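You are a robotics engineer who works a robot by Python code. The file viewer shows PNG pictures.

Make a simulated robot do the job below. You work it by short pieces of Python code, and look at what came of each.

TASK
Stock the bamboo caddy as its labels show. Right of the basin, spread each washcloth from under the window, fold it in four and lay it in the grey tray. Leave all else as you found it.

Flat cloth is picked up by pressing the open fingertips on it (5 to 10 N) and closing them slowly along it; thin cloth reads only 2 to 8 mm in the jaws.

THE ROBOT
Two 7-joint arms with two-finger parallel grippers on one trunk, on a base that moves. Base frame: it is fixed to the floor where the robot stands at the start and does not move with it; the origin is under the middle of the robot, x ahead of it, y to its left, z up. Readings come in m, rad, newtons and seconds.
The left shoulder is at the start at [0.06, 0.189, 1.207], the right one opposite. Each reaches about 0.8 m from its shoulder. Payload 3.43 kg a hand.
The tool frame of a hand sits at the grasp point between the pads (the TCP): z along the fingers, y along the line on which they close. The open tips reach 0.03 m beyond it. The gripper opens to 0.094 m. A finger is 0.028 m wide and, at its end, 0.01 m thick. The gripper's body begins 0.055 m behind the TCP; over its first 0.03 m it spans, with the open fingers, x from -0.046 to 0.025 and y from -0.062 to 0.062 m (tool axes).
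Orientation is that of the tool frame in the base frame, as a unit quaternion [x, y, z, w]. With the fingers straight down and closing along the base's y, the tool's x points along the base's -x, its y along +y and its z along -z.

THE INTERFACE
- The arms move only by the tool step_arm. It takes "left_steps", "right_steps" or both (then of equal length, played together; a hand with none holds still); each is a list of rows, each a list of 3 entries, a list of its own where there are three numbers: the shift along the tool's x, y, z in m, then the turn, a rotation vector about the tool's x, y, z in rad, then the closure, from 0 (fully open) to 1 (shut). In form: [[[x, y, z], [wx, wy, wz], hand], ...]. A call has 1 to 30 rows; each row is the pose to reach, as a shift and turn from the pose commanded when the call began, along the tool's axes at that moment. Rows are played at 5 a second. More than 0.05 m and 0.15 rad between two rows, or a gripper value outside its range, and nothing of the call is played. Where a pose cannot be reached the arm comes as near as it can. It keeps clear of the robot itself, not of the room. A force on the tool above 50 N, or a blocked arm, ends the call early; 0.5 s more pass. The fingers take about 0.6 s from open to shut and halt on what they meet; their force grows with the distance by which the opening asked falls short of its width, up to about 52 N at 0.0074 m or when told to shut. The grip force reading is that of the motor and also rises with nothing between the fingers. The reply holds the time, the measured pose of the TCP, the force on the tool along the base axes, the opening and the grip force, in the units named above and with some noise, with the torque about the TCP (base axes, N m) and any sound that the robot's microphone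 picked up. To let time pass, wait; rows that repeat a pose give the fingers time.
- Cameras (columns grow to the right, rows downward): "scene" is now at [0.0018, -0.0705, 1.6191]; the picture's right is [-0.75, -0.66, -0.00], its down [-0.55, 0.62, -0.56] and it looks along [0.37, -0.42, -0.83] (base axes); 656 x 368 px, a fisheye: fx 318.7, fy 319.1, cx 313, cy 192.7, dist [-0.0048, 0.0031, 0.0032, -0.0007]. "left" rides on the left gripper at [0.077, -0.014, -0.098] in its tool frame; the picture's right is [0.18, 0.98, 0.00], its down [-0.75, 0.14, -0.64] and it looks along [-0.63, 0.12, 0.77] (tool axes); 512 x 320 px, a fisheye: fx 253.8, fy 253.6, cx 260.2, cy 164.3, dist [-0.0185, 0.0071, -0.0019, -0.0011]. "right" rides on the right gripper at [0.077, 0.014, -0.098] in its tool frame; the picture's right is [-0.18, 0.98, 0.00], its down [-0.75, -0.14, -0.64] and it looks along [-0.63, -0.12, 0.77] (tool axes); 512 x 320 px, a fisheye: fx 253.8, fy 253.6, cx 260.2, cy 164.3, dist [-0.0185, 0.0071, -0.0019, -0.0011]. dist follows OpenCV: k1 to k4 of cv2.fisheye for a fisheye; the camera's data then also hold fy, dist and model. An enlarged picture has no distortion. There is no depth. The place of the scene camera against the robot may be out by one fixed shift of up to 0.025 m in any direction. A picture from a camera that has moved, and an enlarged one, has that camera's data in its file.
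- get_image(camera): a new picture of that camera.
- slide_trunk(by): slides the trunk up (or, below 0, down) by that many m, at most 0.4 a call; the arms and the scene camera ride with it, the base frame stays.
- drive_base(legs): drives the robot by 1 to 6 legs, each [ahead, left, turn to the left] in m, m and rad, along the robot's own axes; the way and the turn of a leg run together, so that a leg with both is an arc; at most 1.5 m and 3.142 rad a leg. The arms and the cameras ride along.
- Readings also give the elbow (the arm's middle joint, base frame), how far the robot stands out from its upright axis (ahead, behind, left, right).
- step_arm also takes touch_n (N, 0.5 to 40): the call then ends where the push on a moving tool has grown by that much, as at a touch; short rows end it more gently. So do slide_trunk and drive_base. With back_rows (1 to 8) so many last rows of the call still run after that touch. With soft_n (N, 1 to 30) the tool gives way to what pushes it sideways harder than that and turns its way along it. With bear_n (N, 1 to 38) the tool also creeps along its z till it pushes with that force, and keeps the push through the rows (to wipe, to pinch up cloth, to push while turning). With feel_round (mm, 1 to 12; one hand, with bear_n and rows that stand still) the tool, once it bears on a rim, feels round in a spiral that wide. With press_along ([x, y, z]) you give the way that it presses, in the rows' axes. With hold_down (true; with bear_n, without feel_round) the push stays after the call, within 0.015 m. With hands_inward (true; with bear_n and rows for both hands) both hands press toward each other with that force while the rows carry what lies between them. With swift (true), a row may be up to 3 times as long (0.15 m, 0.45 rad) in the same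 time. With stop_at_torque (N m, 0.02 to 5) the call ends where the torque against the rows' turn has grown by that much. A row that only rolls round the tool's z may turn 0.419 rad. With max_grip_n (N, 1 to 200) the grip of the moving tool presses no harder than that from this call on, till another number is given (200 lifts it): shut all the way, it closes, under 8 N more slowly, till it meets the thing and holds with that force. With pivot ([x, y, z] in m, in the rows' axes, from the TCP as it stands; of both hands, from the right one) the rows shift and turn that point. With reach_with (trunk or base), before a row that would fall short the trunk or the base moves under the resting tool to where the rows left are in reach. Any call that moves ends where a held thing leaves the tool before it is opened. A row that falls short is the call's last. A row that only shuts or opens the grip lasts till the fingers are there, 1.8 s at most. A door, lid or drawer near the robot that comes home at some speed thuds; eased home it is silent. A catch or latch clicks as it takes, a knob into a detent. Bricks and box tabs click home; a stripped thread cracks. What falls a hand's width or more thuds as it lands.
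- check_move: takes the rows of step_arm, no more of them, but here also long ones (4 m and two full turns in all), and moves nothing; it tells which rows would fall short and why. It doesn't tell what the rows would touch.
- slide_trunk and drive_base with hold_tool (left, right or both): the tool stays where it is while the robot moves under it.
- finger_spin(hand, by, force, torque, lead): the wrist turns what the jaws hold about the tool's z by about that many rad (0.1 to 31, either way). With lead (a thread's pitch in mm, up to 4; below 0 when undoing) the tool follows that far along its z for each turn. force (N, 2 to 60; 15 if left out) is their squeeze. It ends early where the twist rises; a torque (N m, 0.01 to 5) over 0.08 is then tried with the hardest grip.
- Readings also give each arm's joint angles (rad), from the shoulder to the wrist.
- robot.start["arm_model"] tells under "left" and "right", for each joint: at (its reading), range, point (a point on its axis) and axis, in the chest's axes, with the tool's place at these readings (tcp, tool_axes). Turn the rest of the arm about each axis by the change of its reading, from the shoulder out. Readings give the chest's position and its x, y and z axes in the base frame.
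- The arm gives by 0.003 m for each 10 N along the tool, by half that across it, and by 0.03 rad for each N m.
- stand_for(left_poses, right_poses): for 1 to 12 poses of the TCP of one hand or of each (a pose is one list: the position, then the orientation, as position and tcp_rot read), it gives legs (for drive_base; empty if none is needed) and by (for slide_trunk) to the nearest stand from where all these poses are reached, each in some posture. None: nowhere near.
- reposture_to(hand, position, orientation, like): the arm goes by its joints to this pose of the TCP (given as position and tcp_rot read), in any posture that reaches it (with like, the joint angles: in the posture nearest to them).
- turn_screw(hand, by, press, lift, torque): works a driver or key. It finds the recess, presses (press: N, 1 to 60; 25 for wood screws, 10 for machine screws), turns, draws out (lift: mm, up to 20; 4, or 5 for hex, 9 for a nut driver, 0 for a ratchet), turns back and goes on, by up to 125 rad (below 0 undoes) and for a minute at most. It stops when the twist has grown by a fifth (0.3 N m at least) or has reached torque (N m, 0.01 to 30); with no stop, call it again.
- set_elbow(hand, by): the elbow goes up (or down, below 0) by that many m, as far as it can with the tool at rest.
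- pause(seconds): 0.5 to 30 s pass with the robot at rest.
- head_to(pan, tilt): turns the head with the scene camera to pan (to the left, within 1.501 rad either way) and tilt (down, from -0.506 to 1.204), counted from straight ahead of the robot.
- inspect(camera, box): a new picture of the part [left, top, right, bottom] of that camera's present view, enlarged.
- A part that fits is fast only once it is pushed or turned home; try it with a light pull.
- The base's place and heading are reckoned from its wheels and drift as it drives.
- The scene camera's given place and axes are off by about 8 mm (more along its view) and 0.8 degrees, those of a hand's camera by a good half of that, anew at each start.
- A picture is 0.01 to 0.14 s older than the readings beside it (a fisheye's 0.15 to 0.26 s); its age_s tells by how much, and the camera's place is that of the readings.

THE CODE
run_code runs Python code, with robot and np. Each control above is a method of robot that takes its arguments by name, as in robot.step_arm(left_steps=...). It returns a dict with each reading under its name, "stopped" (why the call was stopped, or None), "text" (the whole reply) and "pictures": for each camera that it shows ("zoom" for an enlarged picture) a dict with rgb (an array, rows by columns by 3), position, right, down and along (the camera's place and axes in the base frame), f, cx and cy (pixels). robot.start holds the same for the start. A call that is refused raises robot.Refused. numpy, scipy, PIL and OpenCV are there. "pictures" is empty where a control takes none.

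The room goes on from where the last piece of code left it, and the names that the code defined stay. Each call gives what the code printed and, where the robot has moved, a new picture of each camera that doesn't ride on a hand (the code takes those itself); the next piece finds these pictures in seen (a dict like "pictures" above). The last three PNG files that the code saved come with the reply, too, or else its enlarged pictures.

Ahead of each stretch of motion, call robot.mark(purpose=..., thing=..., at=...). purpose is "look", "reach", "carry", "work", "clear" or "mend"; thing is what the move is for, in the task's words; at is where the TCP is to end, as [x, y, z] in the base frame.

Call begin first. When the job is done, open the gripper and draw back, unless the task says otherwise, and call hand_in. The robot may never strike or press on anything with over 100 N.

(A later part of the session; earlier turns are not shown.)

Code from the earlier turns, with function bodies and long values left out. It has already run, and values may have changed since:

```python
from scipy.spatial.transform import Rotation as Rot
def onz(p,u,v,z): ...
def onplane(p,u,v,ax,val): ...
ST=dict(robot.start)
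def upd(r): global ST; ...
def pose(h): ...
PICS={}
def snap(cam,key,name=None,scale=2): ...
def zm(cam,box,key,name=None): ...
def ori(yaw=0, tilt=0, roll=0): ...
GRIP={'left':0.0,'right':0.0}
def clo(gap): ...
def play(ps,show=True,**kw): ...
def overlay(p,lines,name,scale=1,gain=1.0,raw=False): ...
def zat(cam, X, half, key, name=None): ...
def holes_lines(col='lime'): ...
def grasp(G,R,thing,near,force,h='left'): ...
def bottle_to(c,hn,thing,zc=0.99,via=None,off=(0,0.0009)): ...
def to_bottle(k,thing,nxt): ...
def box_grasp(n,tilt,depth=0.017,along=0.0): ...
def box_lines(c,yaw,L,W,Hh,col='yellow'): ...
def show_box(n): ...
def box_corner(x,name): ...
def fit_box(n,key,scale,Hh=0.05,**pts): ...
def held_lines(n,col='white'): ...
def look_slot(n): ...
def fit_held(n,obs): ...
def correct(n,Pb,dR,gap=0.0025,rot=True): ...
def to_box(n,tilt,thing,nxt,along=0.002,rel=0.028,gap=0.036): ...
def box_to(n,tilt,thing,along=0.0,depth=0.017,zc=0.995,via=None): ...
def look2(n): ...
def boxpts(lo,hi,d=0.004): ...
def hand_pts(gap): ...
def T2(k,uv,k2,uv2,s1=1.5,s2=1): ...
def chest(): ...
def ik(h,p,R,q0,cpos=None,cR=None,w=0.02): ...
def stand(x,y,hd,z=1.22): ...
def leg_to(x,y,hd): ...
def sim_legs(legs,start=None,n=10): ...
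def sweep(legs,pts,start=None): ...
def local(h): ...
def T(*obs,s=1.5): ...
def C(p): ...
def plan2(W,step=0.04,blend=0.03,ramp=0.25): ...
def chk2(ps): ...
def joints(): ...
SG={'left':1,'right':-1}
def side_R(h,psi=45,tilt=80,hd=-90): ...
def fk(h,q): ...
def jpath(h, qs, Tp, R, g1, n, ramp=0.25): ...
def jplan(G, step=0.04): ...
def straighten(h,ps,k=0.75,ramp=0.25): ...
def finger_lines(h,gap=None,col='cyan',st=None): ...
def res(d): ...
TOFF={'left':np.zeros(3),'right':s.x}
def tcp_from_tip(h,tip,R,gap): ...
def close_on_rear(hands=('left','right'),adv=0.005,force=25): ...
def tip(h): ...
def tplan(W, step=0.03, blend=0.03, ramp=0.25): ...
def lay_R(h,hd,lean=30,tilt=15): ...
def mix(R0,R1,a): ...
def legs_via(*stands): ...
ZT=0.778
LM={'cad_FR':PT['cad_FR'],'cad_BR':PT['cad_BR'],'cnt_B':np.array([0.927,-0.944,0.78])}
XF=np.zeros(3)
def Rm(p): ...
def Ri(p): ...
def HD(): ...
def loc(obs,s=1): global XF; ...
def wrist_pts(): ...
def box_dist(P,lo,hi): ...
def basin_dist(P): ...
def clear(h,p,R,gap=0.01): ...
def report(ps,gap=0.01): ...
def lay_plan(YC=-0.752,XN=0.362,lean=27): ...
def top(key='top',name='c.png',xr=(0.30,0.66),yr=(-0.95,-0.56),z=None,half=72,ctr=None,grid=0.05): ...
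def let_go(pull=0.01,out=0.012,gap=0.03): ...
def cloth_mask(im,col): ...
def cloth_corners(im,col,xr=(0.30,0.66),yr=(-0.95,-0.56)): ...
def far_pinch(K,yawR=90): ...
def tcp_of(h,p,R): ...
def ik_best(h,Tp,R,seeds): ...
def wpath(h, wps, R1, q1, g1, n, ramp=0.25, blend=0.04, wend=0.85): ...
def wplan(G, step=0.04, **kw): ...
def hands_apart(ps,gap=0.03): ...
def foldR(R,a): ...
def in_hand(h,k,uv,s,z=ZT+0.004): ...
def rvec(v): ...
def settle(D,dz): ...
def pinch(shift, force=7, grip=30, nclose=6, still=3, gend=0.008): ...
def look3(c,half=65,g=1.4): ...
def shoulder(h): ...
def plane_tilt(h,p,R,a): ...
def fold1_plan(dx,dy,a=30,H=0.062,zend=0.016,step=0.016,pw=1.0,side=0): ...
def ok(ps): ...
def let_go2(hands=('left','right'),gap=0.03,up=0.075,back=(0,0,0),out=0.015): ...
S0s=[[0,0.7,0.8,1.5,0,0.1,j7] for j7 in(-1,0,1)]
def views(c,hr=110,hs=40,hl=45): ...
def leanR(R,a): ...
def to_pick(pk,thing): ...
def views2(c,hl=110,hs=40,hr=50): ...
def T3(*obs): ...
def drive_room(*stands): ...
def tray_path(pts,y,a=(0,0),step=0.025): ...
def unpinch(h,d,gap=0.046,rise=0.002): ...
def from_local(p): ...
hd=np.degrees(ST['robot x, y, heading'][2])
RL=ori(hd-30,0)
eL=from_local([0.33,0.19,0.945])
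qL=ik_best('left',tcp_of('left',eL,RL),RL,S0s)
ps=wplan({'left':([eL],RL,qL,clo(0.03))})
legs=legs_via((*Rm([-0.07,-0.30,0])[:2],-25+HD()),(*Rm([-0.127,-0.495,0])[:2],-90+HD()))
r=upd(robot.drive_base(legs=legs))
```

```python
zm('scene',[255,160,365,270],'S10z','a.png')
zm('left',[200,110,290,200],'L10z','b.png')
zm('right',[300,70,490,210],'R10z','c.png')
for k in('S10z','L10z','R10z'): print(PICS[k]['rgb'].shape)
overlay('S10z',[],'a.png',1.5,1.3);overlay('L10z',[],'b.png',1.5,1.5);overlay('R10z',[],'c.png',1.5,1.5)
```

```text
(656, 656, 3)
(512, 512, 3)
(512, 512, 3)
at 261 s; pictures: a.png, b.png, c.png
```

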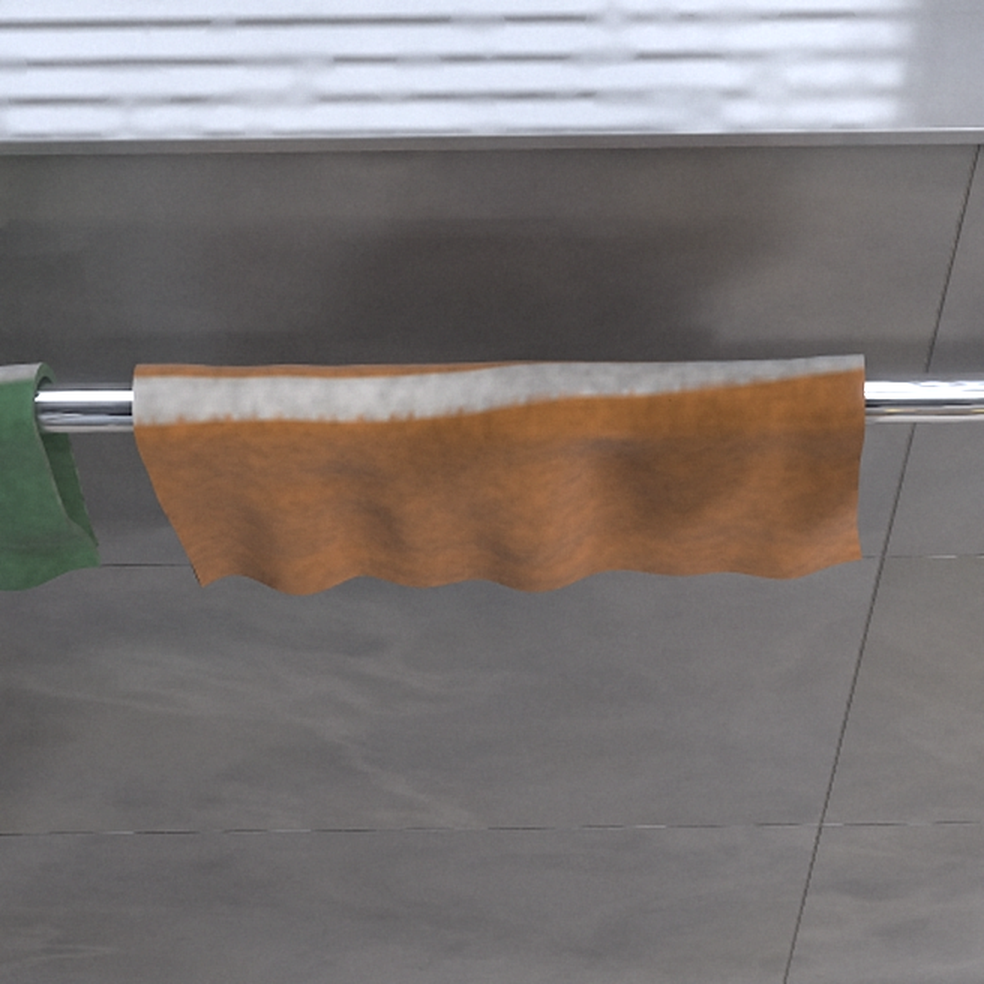

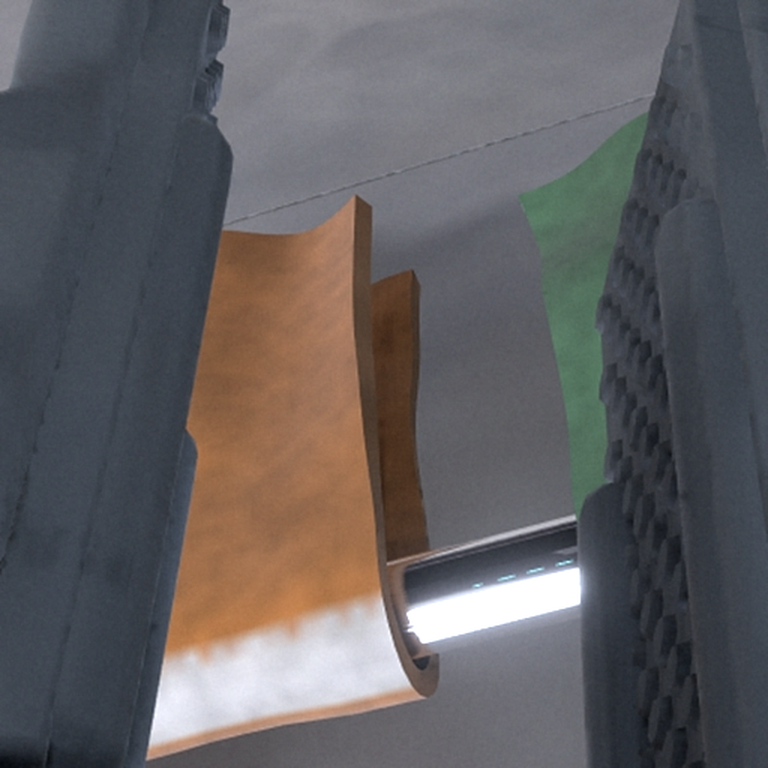

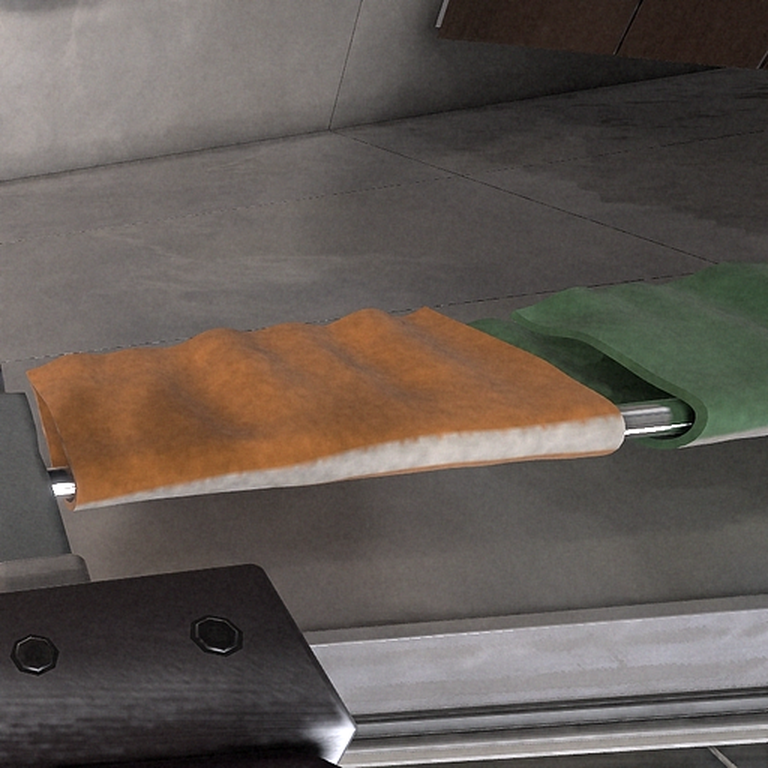

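```python
print('L corner',T(('S10z',203,587),('L10z',358,195),('R10z',423,307)))
print('L corner S+L',T(('S10z',203,587),('L10z',358,195)),'L+R',T(('L10z',358,195),('R10z',423,307)))
print('R corner',T3(('S10z',861,557,1.5),('R10z',27,371,1.5),('L10',270,337,2)))
print('R corner S+R',T3(('S10z',861,557,1.5),('R10z',27,371,1.5)))
print('rail L',T(('S10z',134,410),('L10z',410,603),('R10z',622,422)))
print('rail R',T(('S10z',865,402),('R10z',72,482)))
print('green R corner',T(('S10z',98,567),('L10z',521,195),('R10z',512,314)))
zm('left',[330,40,480,190],'L10g'); overlay('L10g',[],'a.png',1.5,1.5)
zm('left',[90,130,190,230],'L10r'); overlay('L10r',[],'b.png',1.5,1.5)
zm('right',[290,100,360,180],'R10r'); overlay('R10r',[],'c.png',1.5,1.5)
```

```text
L corner (array([ 0.0037, -0.9407,  0.7299]), [0.0006, 0.001, 0.0008])
L corner S+L (array([ 0.004 , -0.9395,  0.7328]), [0.0004, 0.0004]) L+R (array([ 0.0033, -0.9407,  0.73  ]), [0.0008, 0.0008])
R corner (array([-0.2264, -0.9532,  0.7289]), [0.003, 0.0027, 0.0036])
R corner S+R (array([-0.2269, -0.9468,  0.7446]), [0.0005, 0.0005])
rail L (array([ 0.0155, -0.9457,  0.8444]), [0.0014, 0.0007, 0.0009])
rail R (array([-0.2198, -0.9555,  0.8388]), [0.0, 0.0])
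green R corner (array([ 0.0375, -0.939 ,  0.7495]), [0.0014, 0.0009, 0.0007])
at 261 s; pictures: a.png, b.png, c.png
```

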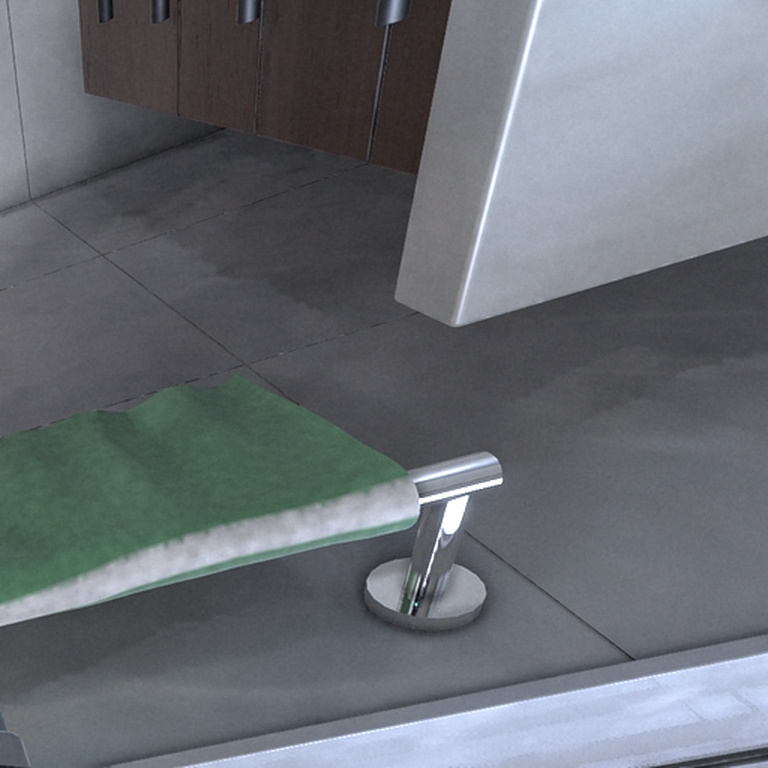

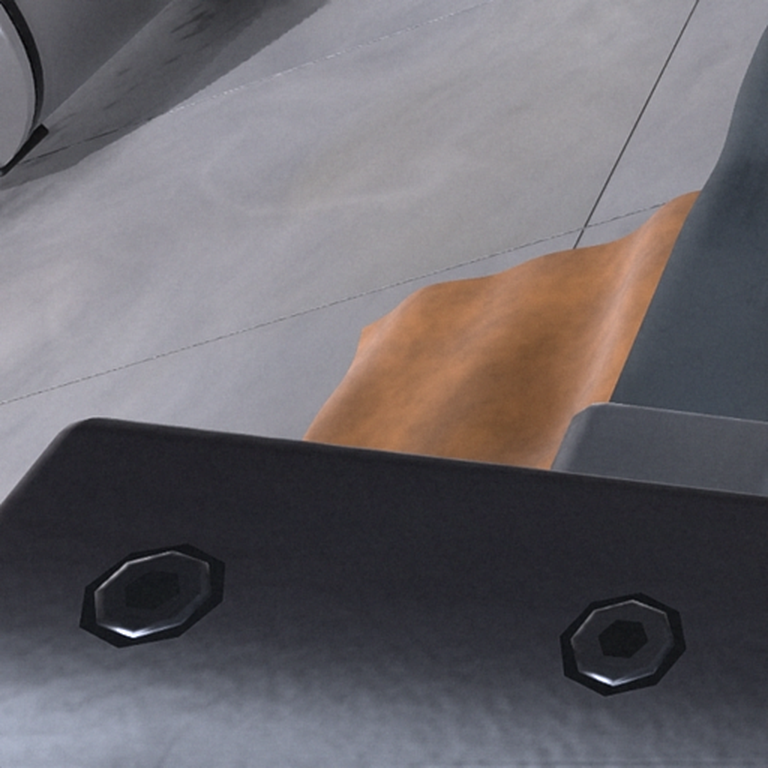

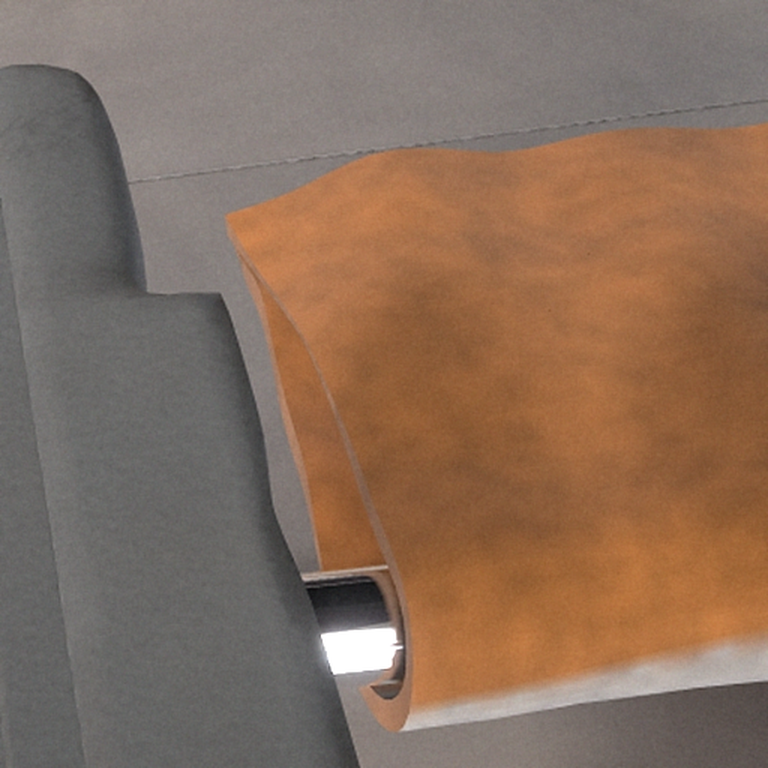

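```python
print('R corner',T(('S10z',861,557),('R10r',227,216),('L10r',363,329)))
print('R corner L+R',T(('R10r',227,216),('L10r',363,329)))
print('rail R',T(('S10z',865,402),('R10r',392,622)))
# counter corner and rail end in this odometry
cf=onz(C('L10g'),(457+.5)/1.5-.5,(325+.5)/1.5-.5,ZT); print('counter corner',cf)
print('rail end',onz(C('L10g'),497/1.5,469/1.5,0.838))
print('green L corner on y',onplane(C('L10g'),243/1.5,375/1.5,np.array([0,-0.932,0]),np.array([0,1,0])) if True else None)
import inspect as _I
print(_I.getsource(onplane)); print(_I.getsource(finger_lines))
print(PICS['cl']['st']['left_position'])
```

```text
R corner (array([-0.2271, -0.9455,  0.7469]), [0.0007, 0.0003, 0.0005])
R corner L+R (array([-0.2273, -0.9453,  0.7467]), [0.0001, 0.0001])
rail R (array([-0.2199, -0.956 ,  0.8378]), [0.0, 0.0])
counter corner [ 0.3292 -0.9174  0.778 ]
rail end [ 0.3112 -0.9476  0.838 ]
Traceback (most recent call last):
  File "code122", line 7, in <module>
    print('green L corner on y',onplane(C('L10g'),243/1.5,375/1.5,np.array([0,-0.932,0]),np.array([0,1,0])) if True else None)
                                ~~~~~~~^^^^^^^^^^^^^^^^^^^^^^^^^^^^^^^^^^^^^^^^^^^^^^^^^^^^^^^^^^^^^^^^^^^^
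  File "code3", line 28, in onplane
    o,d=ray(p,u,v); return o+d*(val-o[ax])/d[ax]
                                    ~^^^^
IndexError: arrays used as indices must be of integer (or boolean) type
at 261 s; pictures: none, as the robot has not moved
```

```python
def setXF(pr,po,deg):
    global XF
    a=np.radians(deg); t=np.array(po)[:2]-Rot.from_euler('z',a).apply([pr[0],pr[1],0])[:2]; XF=np.array([t[0],t[1],a]); print('XF',XF)
setXF(LM['cnt_F'],cf,1.0)
GP=np.array([0,0,0.024])
E={'left':np.array([0.0045,-0.943,0.743]),'right':np.array([-0.2262,-0.9465,0.760])}
SIDE=[[0.4,1.7,0.3,1.3,-1.2,-1.45,-0.1],[0.4,1.7,0.3,1.3,1.2,-1.45,0.1],[0.4,1.7,0.3,1.3,-1.2,-1.45,0.5]]
G={}
RS={h:side_R(h,45,80,-90+HD()) for h in SG}
for h in SG:
    Tp=tcp_from_tip(h,E[h]+[SG[h]*0.010,0.022,0],RS[h],0.03)
    for s_ in SIDE:
        q,e,er=ik(h,Tp,RS[h],np.array(s_)); print(h,q,round(e,4),round(er,4))
```

```text
XF [-0.0031  0.017   0.0175]
left [ 0.4451  1.8594  0.3284  1.2083 -1.2039 -1.4849 -0.2418] 0.0 0.0001
left [ 0.4445  1.8592  0.3285  1.2094 -1.202  -1.4853 -0.2427] 0.0 0.0013
left [ 0.4451  1.8333  0.3885  1.1632 -1.205  -1.4809 -0.231 ] 0.0 0.0003
right [ 0.3701  1.7671  0.3833  1.3178 -1.1194 -1.536  -0.2981] 0.0 0.0001
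right [ 0.3694  1.7615  0.3951  1.3103 -1.1175 -1.5357 -0.2968] 0.0 0.0012
right [ 0.3701  1.7385  0.4461  1.2715 -1.12   -1.5307 -0.2869] 0.0 0.0004
at 261 s; pictures: none, as the robot has not moved
```

```python
def rail_pre(E,RS,via=0.05):
    G={}
    for h in SG:
        Tp=tcp_from_tip(h,E[h]+[SG[h]*0.010,0.022,0],RS[h],0.03); q=ik(h,Tp,RS[h],np.array(SIDE[0]))[0]
        e=Tp+RS[h].apply(GP+TOFF[h]); p0=tip(h)
        G[h]=([p0*0.35+e*0.65+[SG[h]*0.01,0.02,-0.02],e],RS[h],q,clo(0.03))
    return wplan(G)
ps=rail_pre(E,RS); print(len(ps['left']),ok(ps)); report(ps,0.03); print(hands_apart(ps))
for h in SG: print([np.round(p+R.apply(GP),3).tolist() for p,R,g in ps[h][::3]])
```

```text
16 every row is in reach
left {'basin': 0.336, 'sill': 0.08, 'blind': 0.142, 'caddy': 0.308, 'tray': 0.526, 'rail': 0.06, 'top': 0.104}
right {'basin': 0.807, 'sill': 0.081, 'blind': 0.143, 'caddy': 0.731, 'tray': 0.959, 'rail': 0.047, 'top': 0.574}
0.186
[[0.067, -0.812, 0.946], [0.056, -0.827, 0.89], [0.046, -0.842, 0.836], [0.036, -0.857, 0.799], [0.024, -0.878, 0.772], [0.008, -0.906, 0.744]]
[[-0.287, -0.842, 0.942], [-0.278, -0.848, 0.907], [-0.267, -0.858, 0.856], [-0.256, -0.868, 0.816], [-0.245, -0.884, 0.792], [-0.227, -0.909, 0.766]]
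at 261 s; pictures: scene
```

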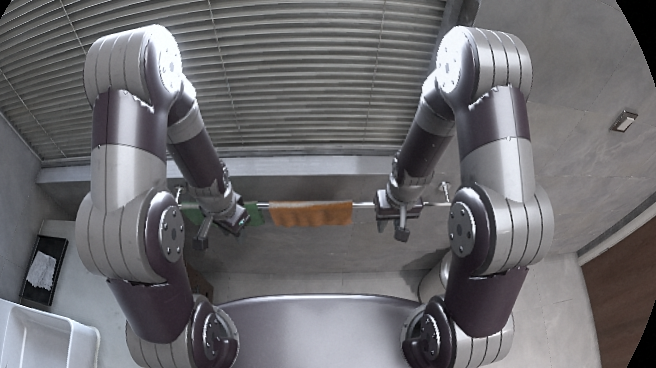

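```python
for h in SG:
    q=ik(h,ps[h][-1][0],RS[h],np.array(SIDE[0]))[0]; print(h,np.round(fk(h,q)[2],3))
```

```text
left [[ 0.062 -0.542  1.12 ]
 [ 0.062 -0.542  1.22 ]
 [ 0.131 -0.678  1.175]
 [ 0.18  -0.775  1.054]
 [ 0.185 -0.786  0.962]
 [ 0.164 -0.744  0.784]
 [ 0.117 -0.794  0.772]]
right [[-0.315 -0.55   1.12 ]
 [-0.315 -0.55   1.22 ]
 [-0.368 -0.697  1.189]
 [-0.407 -0.804  1.073]
 [-0.409 -0.808  0.98 ]
 [-0.389 -0.753  0.805]
 [-0.339 -0.8    0.793]]
at 261 s; pictures: none, as the robot has not moved
```

```python
robot.mark(purpose='reach',thing='orange washcloth',at=[float(v) for v in ps['left'][-1][0]])
play(ps); joints()
for h,k in(('left','cl'),('right','cr')): zat(h,E[h]+[0,0,0.01],60,k)
zat('scene',(E['left']+E['right'])/2,65,'cs')
for h,k,n in(('left','cl','a.png'),('right','cr','b.png')): overlay(k,[([E[h]],'red'),([E[h]-[0,0,0.013]],'yellow')],n,1.5,1.5)
overlay('cs',[([E[h]],'red') for h in SG],'c.png',1.5,1.4)
```

```text
t=265.6 stopped=None
 left: p=[ 0.0251 -0.889   0.748 ] q=[ 0.703  0.3   -0.593  0.252] F=[0.0, 0.7, -0.5] M=[-0.07, 0.06, 0.1] gap=0.0289 gf=0.0
 right: p=[-0.2432 -0.893   0.7695] q=[ 0.29   0.709 -0.242  0.596] F=[0.3, 0.8, 0.0] M=[-0.04, 0.0, -0.09] gap=0.03 gf=0.0
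  | left joints allow a turn about the tool's z of: [2.793, -3.142] | right joints allow a turn about the tool's z of: [3.316, -2.793]
qL [0.45, 1.852, 0.353, 1.19, -1.21, -1.489, -0.239] qR [0.368, 1.724, 0.476, 1.253, -1.114, -1.534, -0.284] chest [-0.128, -0.4869, 1.2193]
at 266 s; pictures: scene, a.png, b.png, c.png
```

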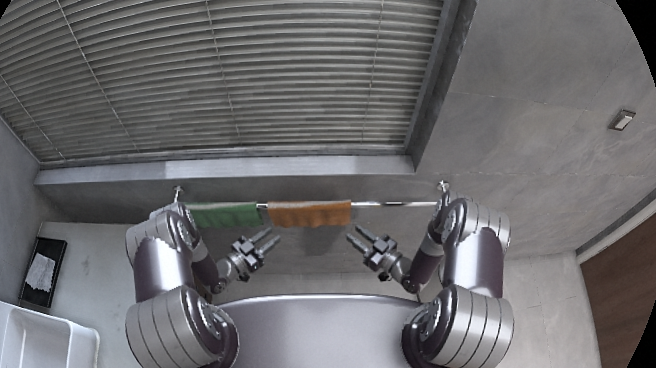

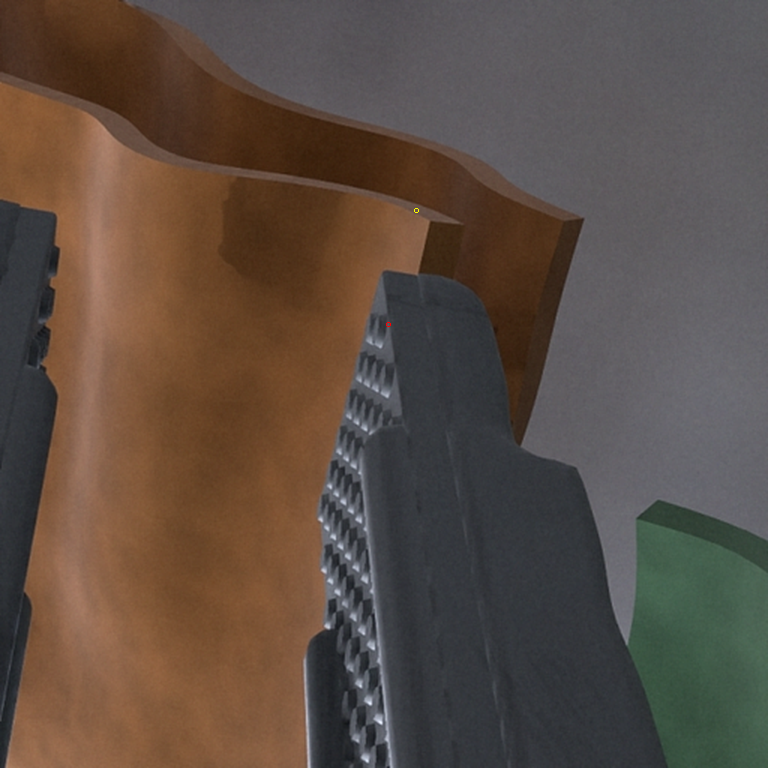

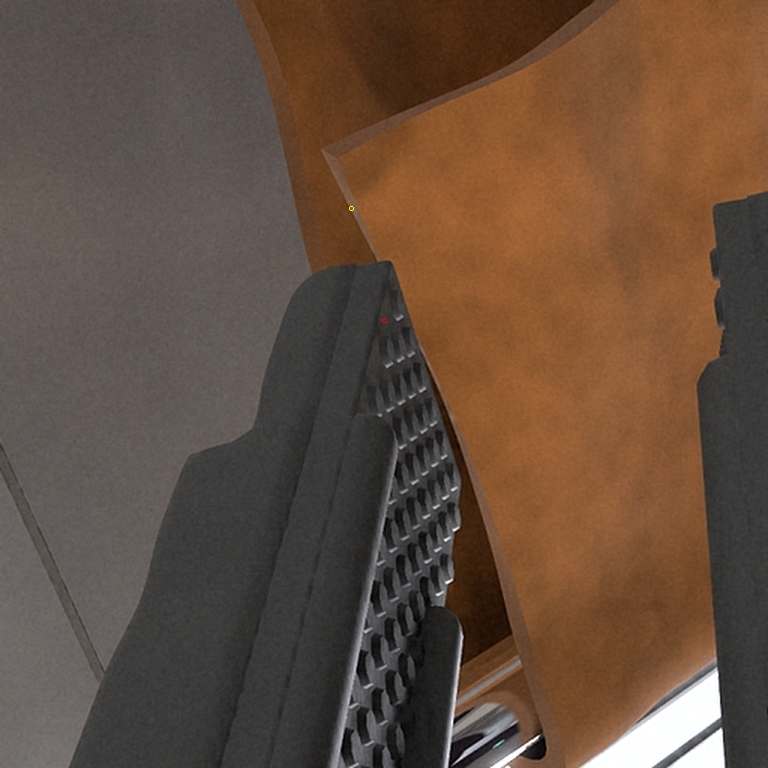

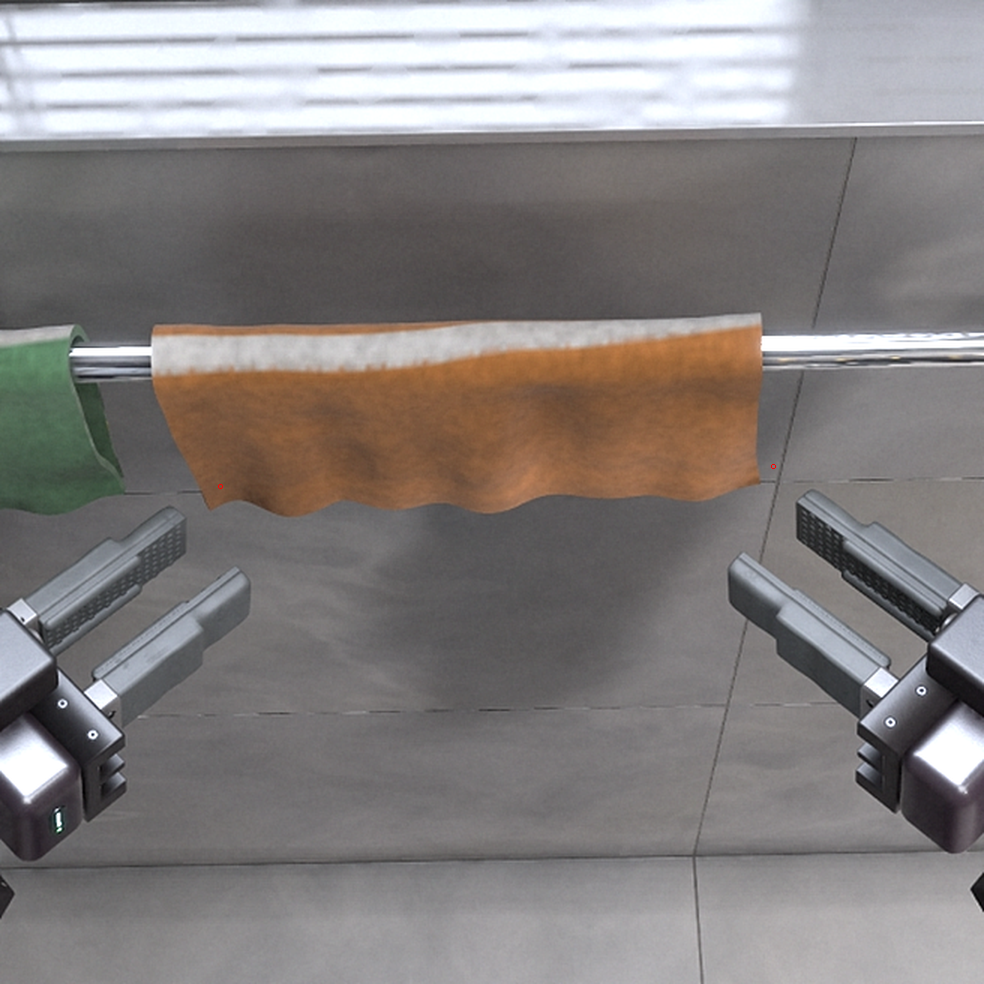

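```python
print('L front',T(('cs',212,510),('cl',432,222)),'L old+new',T(('L10z',358,195),('cl',432,222)))
print('L rear',T(('L10z',414,271),('cl',570,220)))
print('R front',T(('cs',760,484),('cr',336,156)),'R old+new',T(('R10r',227,216),('cr',336,156)))
print('green R',T(('cs',122,490),('cl',638,518)),T(('L10z',521,195),('cl',638,518)))
def fbox(h,gap=None):
    t,R=pose(h); g=(gap or ST[h+'_finger_gap'])/2; out=[]
    for s in(-1,1):
        P=np.array([[-.011,s*g,.031],[.011,s*g,.031],[.011,s*(g+.008),.031],[-.011,s*(g+.008),.031],[-.011,s*g,.031],[-.011,s*g,0]])
        out.append((t+R.apply(P+TOFF[h]),'yellow'))
    return out
overlay('cs',fbox('left')+fbox('right'),'c.png',1.5,1.4)
overlay('cl',fbox('left'),'a.png',1.0,1.4);overlay('cr',fbox('right'),'b.png',1.0,1.4)
```

```text
L front (array([ 0.0093, -0.9388,  0.7293]), [0.0001, 0.0001]) L old+new (array([ 0.005 , -0.9424,  0.7305]), [0.0018, 0.0018])
L rear (array([ 0.0097, -0.9628,  0.7302]), [0.0024, 0.0024])
R front (array([-0.2235, -0.9485,  0.7414]), [0.0014, 0.0014]) R old+new (array([-0.226 , -0.9481,  0.7416]), [0.0006, 0.0006])
green R (array([ 0.0433, -0.9375,  0.7488]), [0.0015, 0.0015]) (array([ 0.0386, -0.9401,  0.7498]), [0.002, 0.002])
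at 266 s; pictures: c.png, a.png, b.png
```

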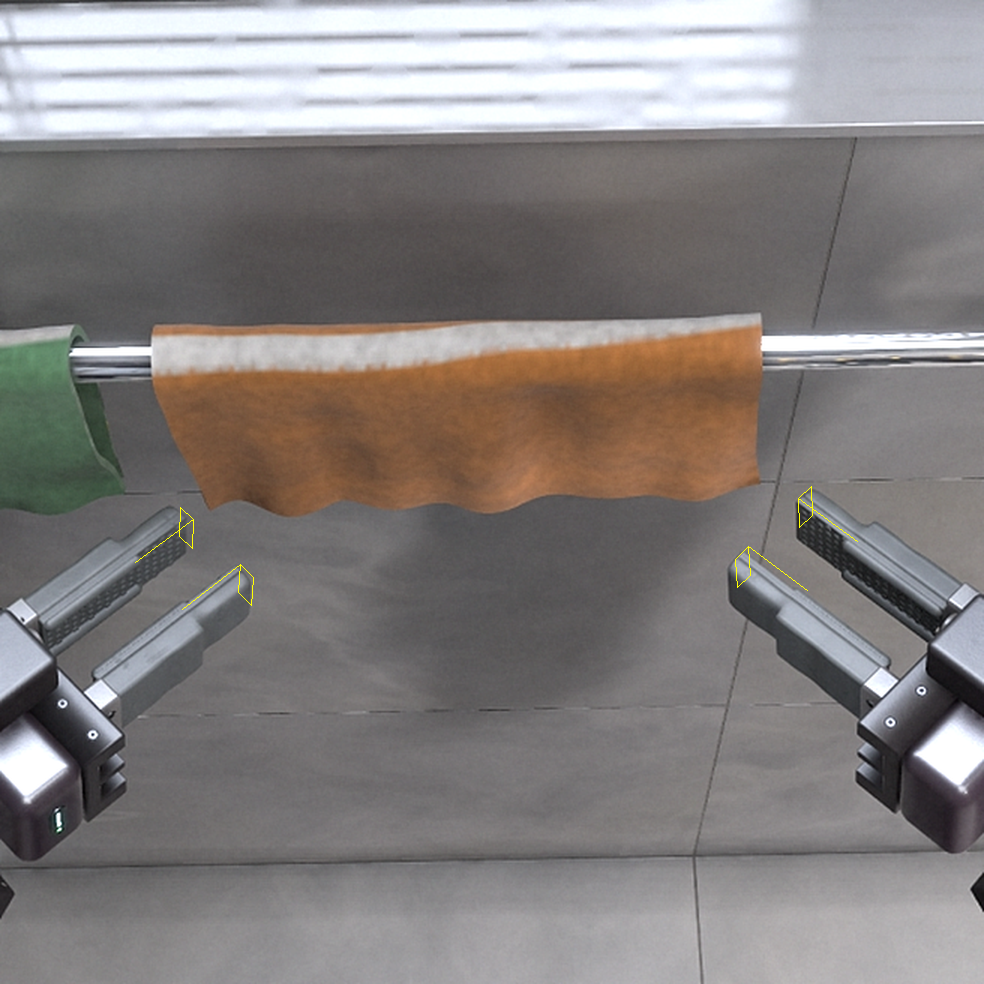

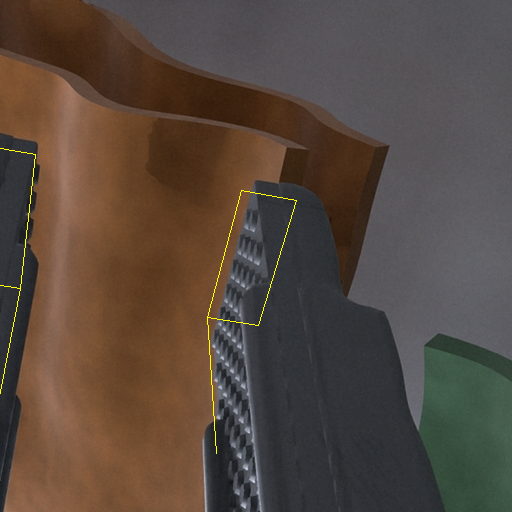

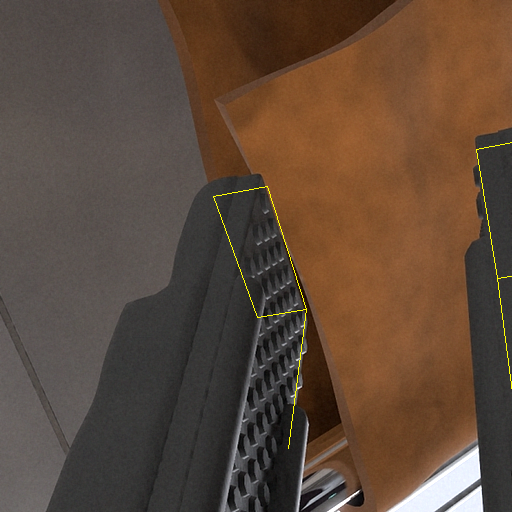

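```python
E={'left':np.array([0.008,-0.9435,0.742]),'right':np.array([-0.2245,-0.950,0.754])}
def rail_in(E,RS):
    W={h:[(tcp_from_tip(h,E[h]+d,RS[h],0.03),RS[h],GRIP[h]) for d in([SG[h]*0.006,-0.006,0],[-SG[h]*0.0165,-0.015,0])] for h in SG}
    return plan2(W,step=0.008,blend=0.005)
ps=rail_in(E,RS); print(len(ps['left']),ok(ps))
robot.mark(purpose='reach',thing='orange washcloth',at=[float(v) for v in ps['left'][-1][0]])
play(ps)
look3((E['left']+E['right'])/2)
```

```text
8 every row is in reach
t=267.7 stopped=None
 left: p=[ 0.0009 -0.9272  0.7475] q=[ 0.705  0.299 -0.591  0.253] F=[0.1, 0.8, -0.4] M=[-0.07, 0.05, 0.09] gap=0.0289 gf=0.0
 right: p=[-0.2154 -0.9336  0.764 ] q=[ 0.285  0.712 -0.24   0.595] F=[0.4, 0.9, -0.5] M=[-0.08, -0.04, -0.12] gap=0.03 gf=0.0
  | left joints allow a turn about the tool's z of: [2.967, -3.142] | right joints allow a turn about the tool's z of: [3.142, -2.967]
at 269 s; pictures: scene, a.png, b.png, c.png
```

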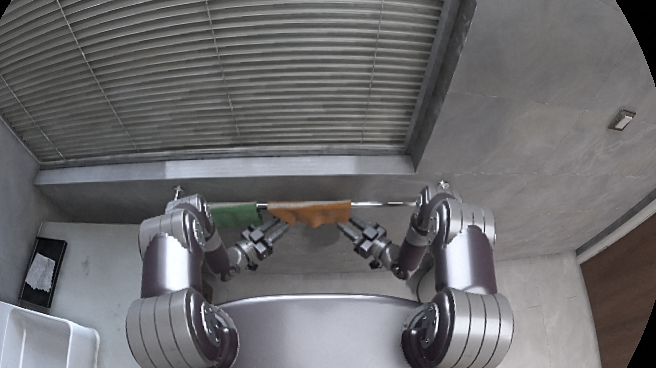

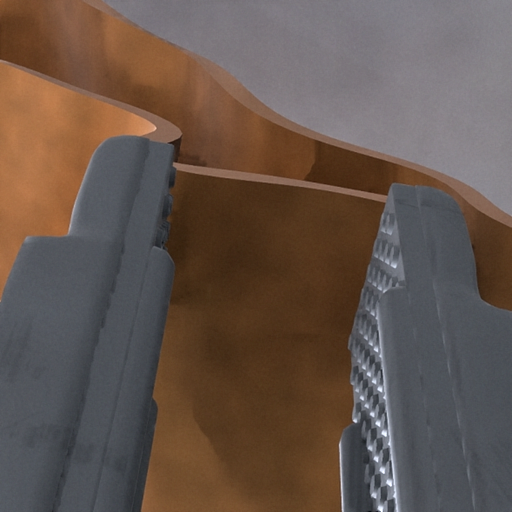

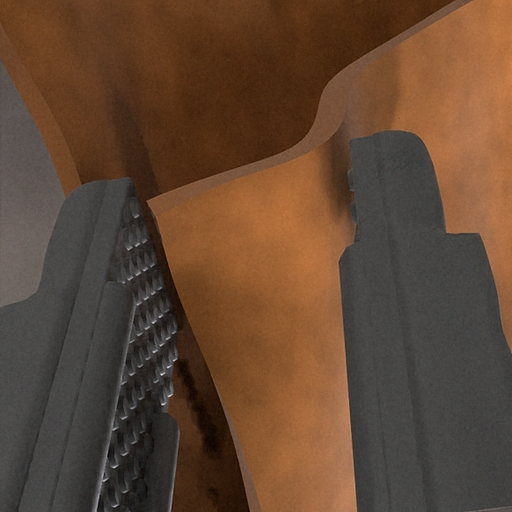

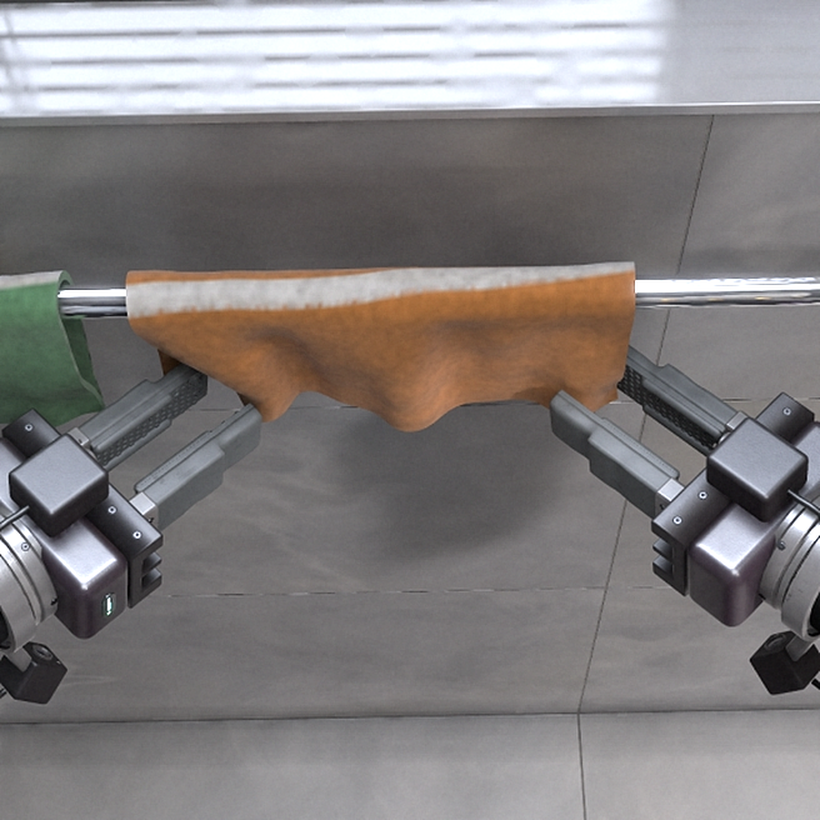

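```python
zat('left',tip('left')+[0,0,0.02],100,'cl2'); overlay('cl2',[],'a.png',1.75,1.7)
zat('scene',tip('left'),28,'cs2'); overlay('cs2',[],'b.png',1.25,1.6)
zat('right',tip('left'),50,'cr2'); overlay('cr2',[],'c.png',1.5,1.6)
```

```text
at 269 s; pictures: a.png, b.png, c.png
```

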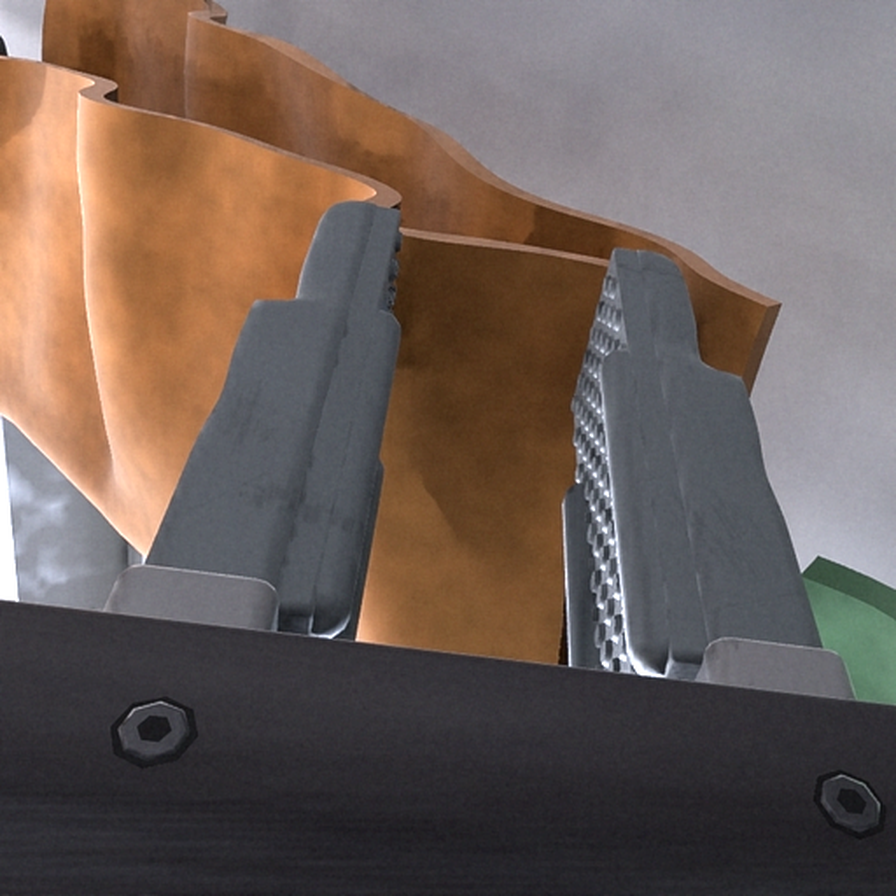

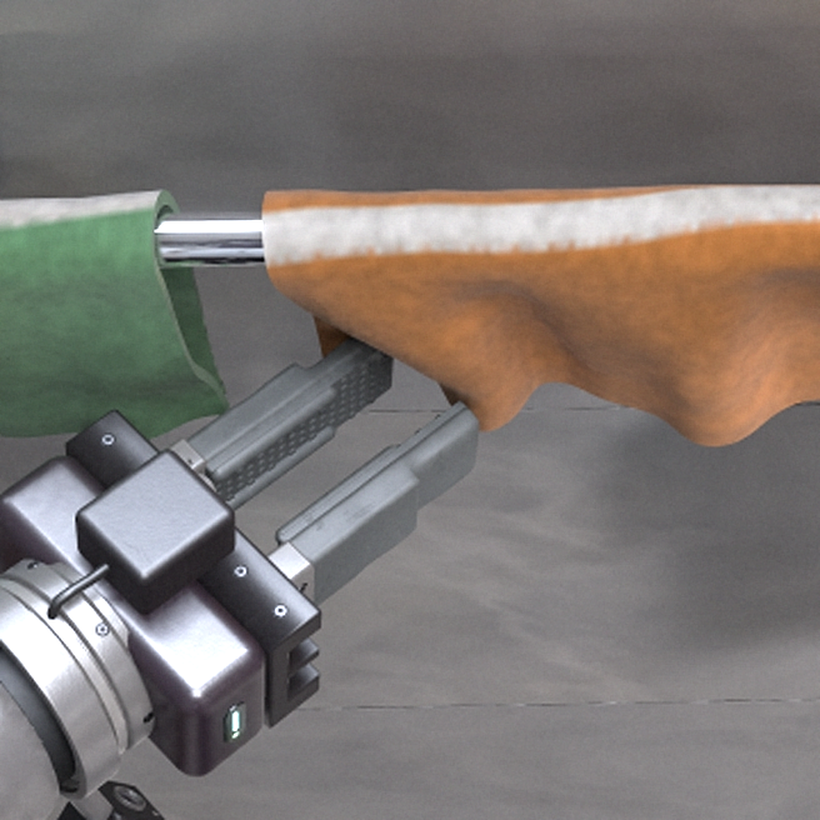

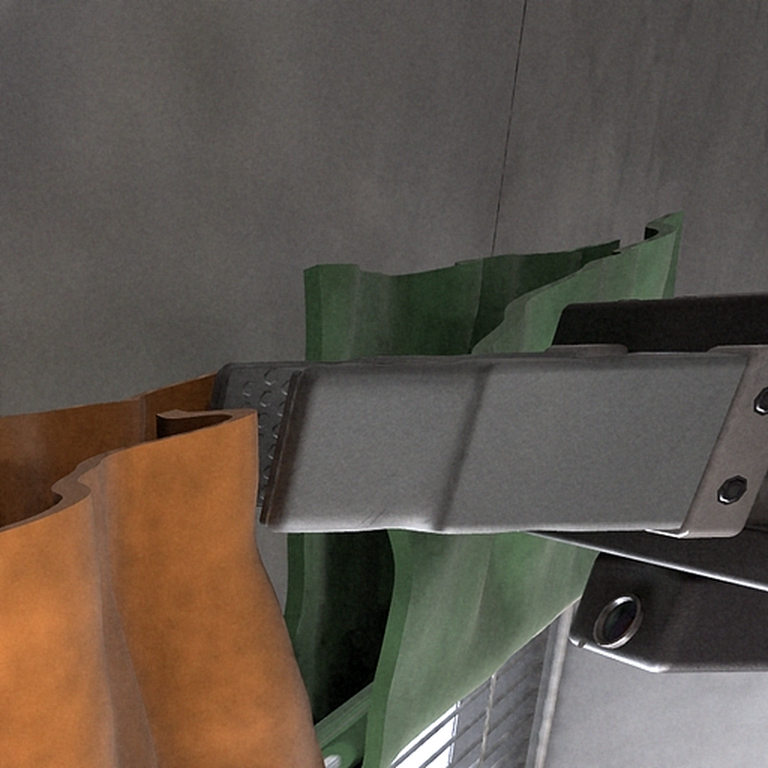

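```python
W={'left':[(tcp_from_tip('left',E['left']+[0.012,-0.008,0],RS['left'],0.05),RS['left'],clo(0.05))],
   'right':[(tcp_from_tip('right',E['right']+[0.0165,-0.015,0],RS['right'],0.05),RS['right'],clo(0.05))]}
ps=plan2(W,step=0.008); print(len(ps['left']))
robot.mark(purpose='mend',thing='orange washcloth',at=[float(v) for v in ps['left'][-1][0]])
play(ps)
for h,k,n in(('left','cl','a.png'),('right','cr','b.png')): zat(h,tip(h)+[0,0,0.01],85,k); overlay(k,[],n,1.5,1.6)
zat('scene',(E['left']+E['right'])/2,65,'cs'); overlay('cs',[],'c.png',1.5,1.4)
```

```text
4
t=269.8 stopped=None
 left: p=[ 0.0228 -0.9127  0.747 ] q=[ 0.707  0.301 -0.589  0.248] F=[-0.3, 0.4, -0.6] M=[-0.08, 0.06, 0.08] gap=0.0499 gf=0.1
 right: p=[-0.2089 -0.926   0.7643] q=[ 0.284  0.712 -0.24   0.595] F=[0.5, 0.8, -0.2] M=[-0.07, -0.02, -0.12] gap=0.0499 gf=0.2
  | left joints allow a turn about the tool's z of: [2.967, -3.142] | right joints allow a turn about the tool's z of: [3.142, -2.793]
at 273 s; pictures: scene, a.png, b.png, c.png
```

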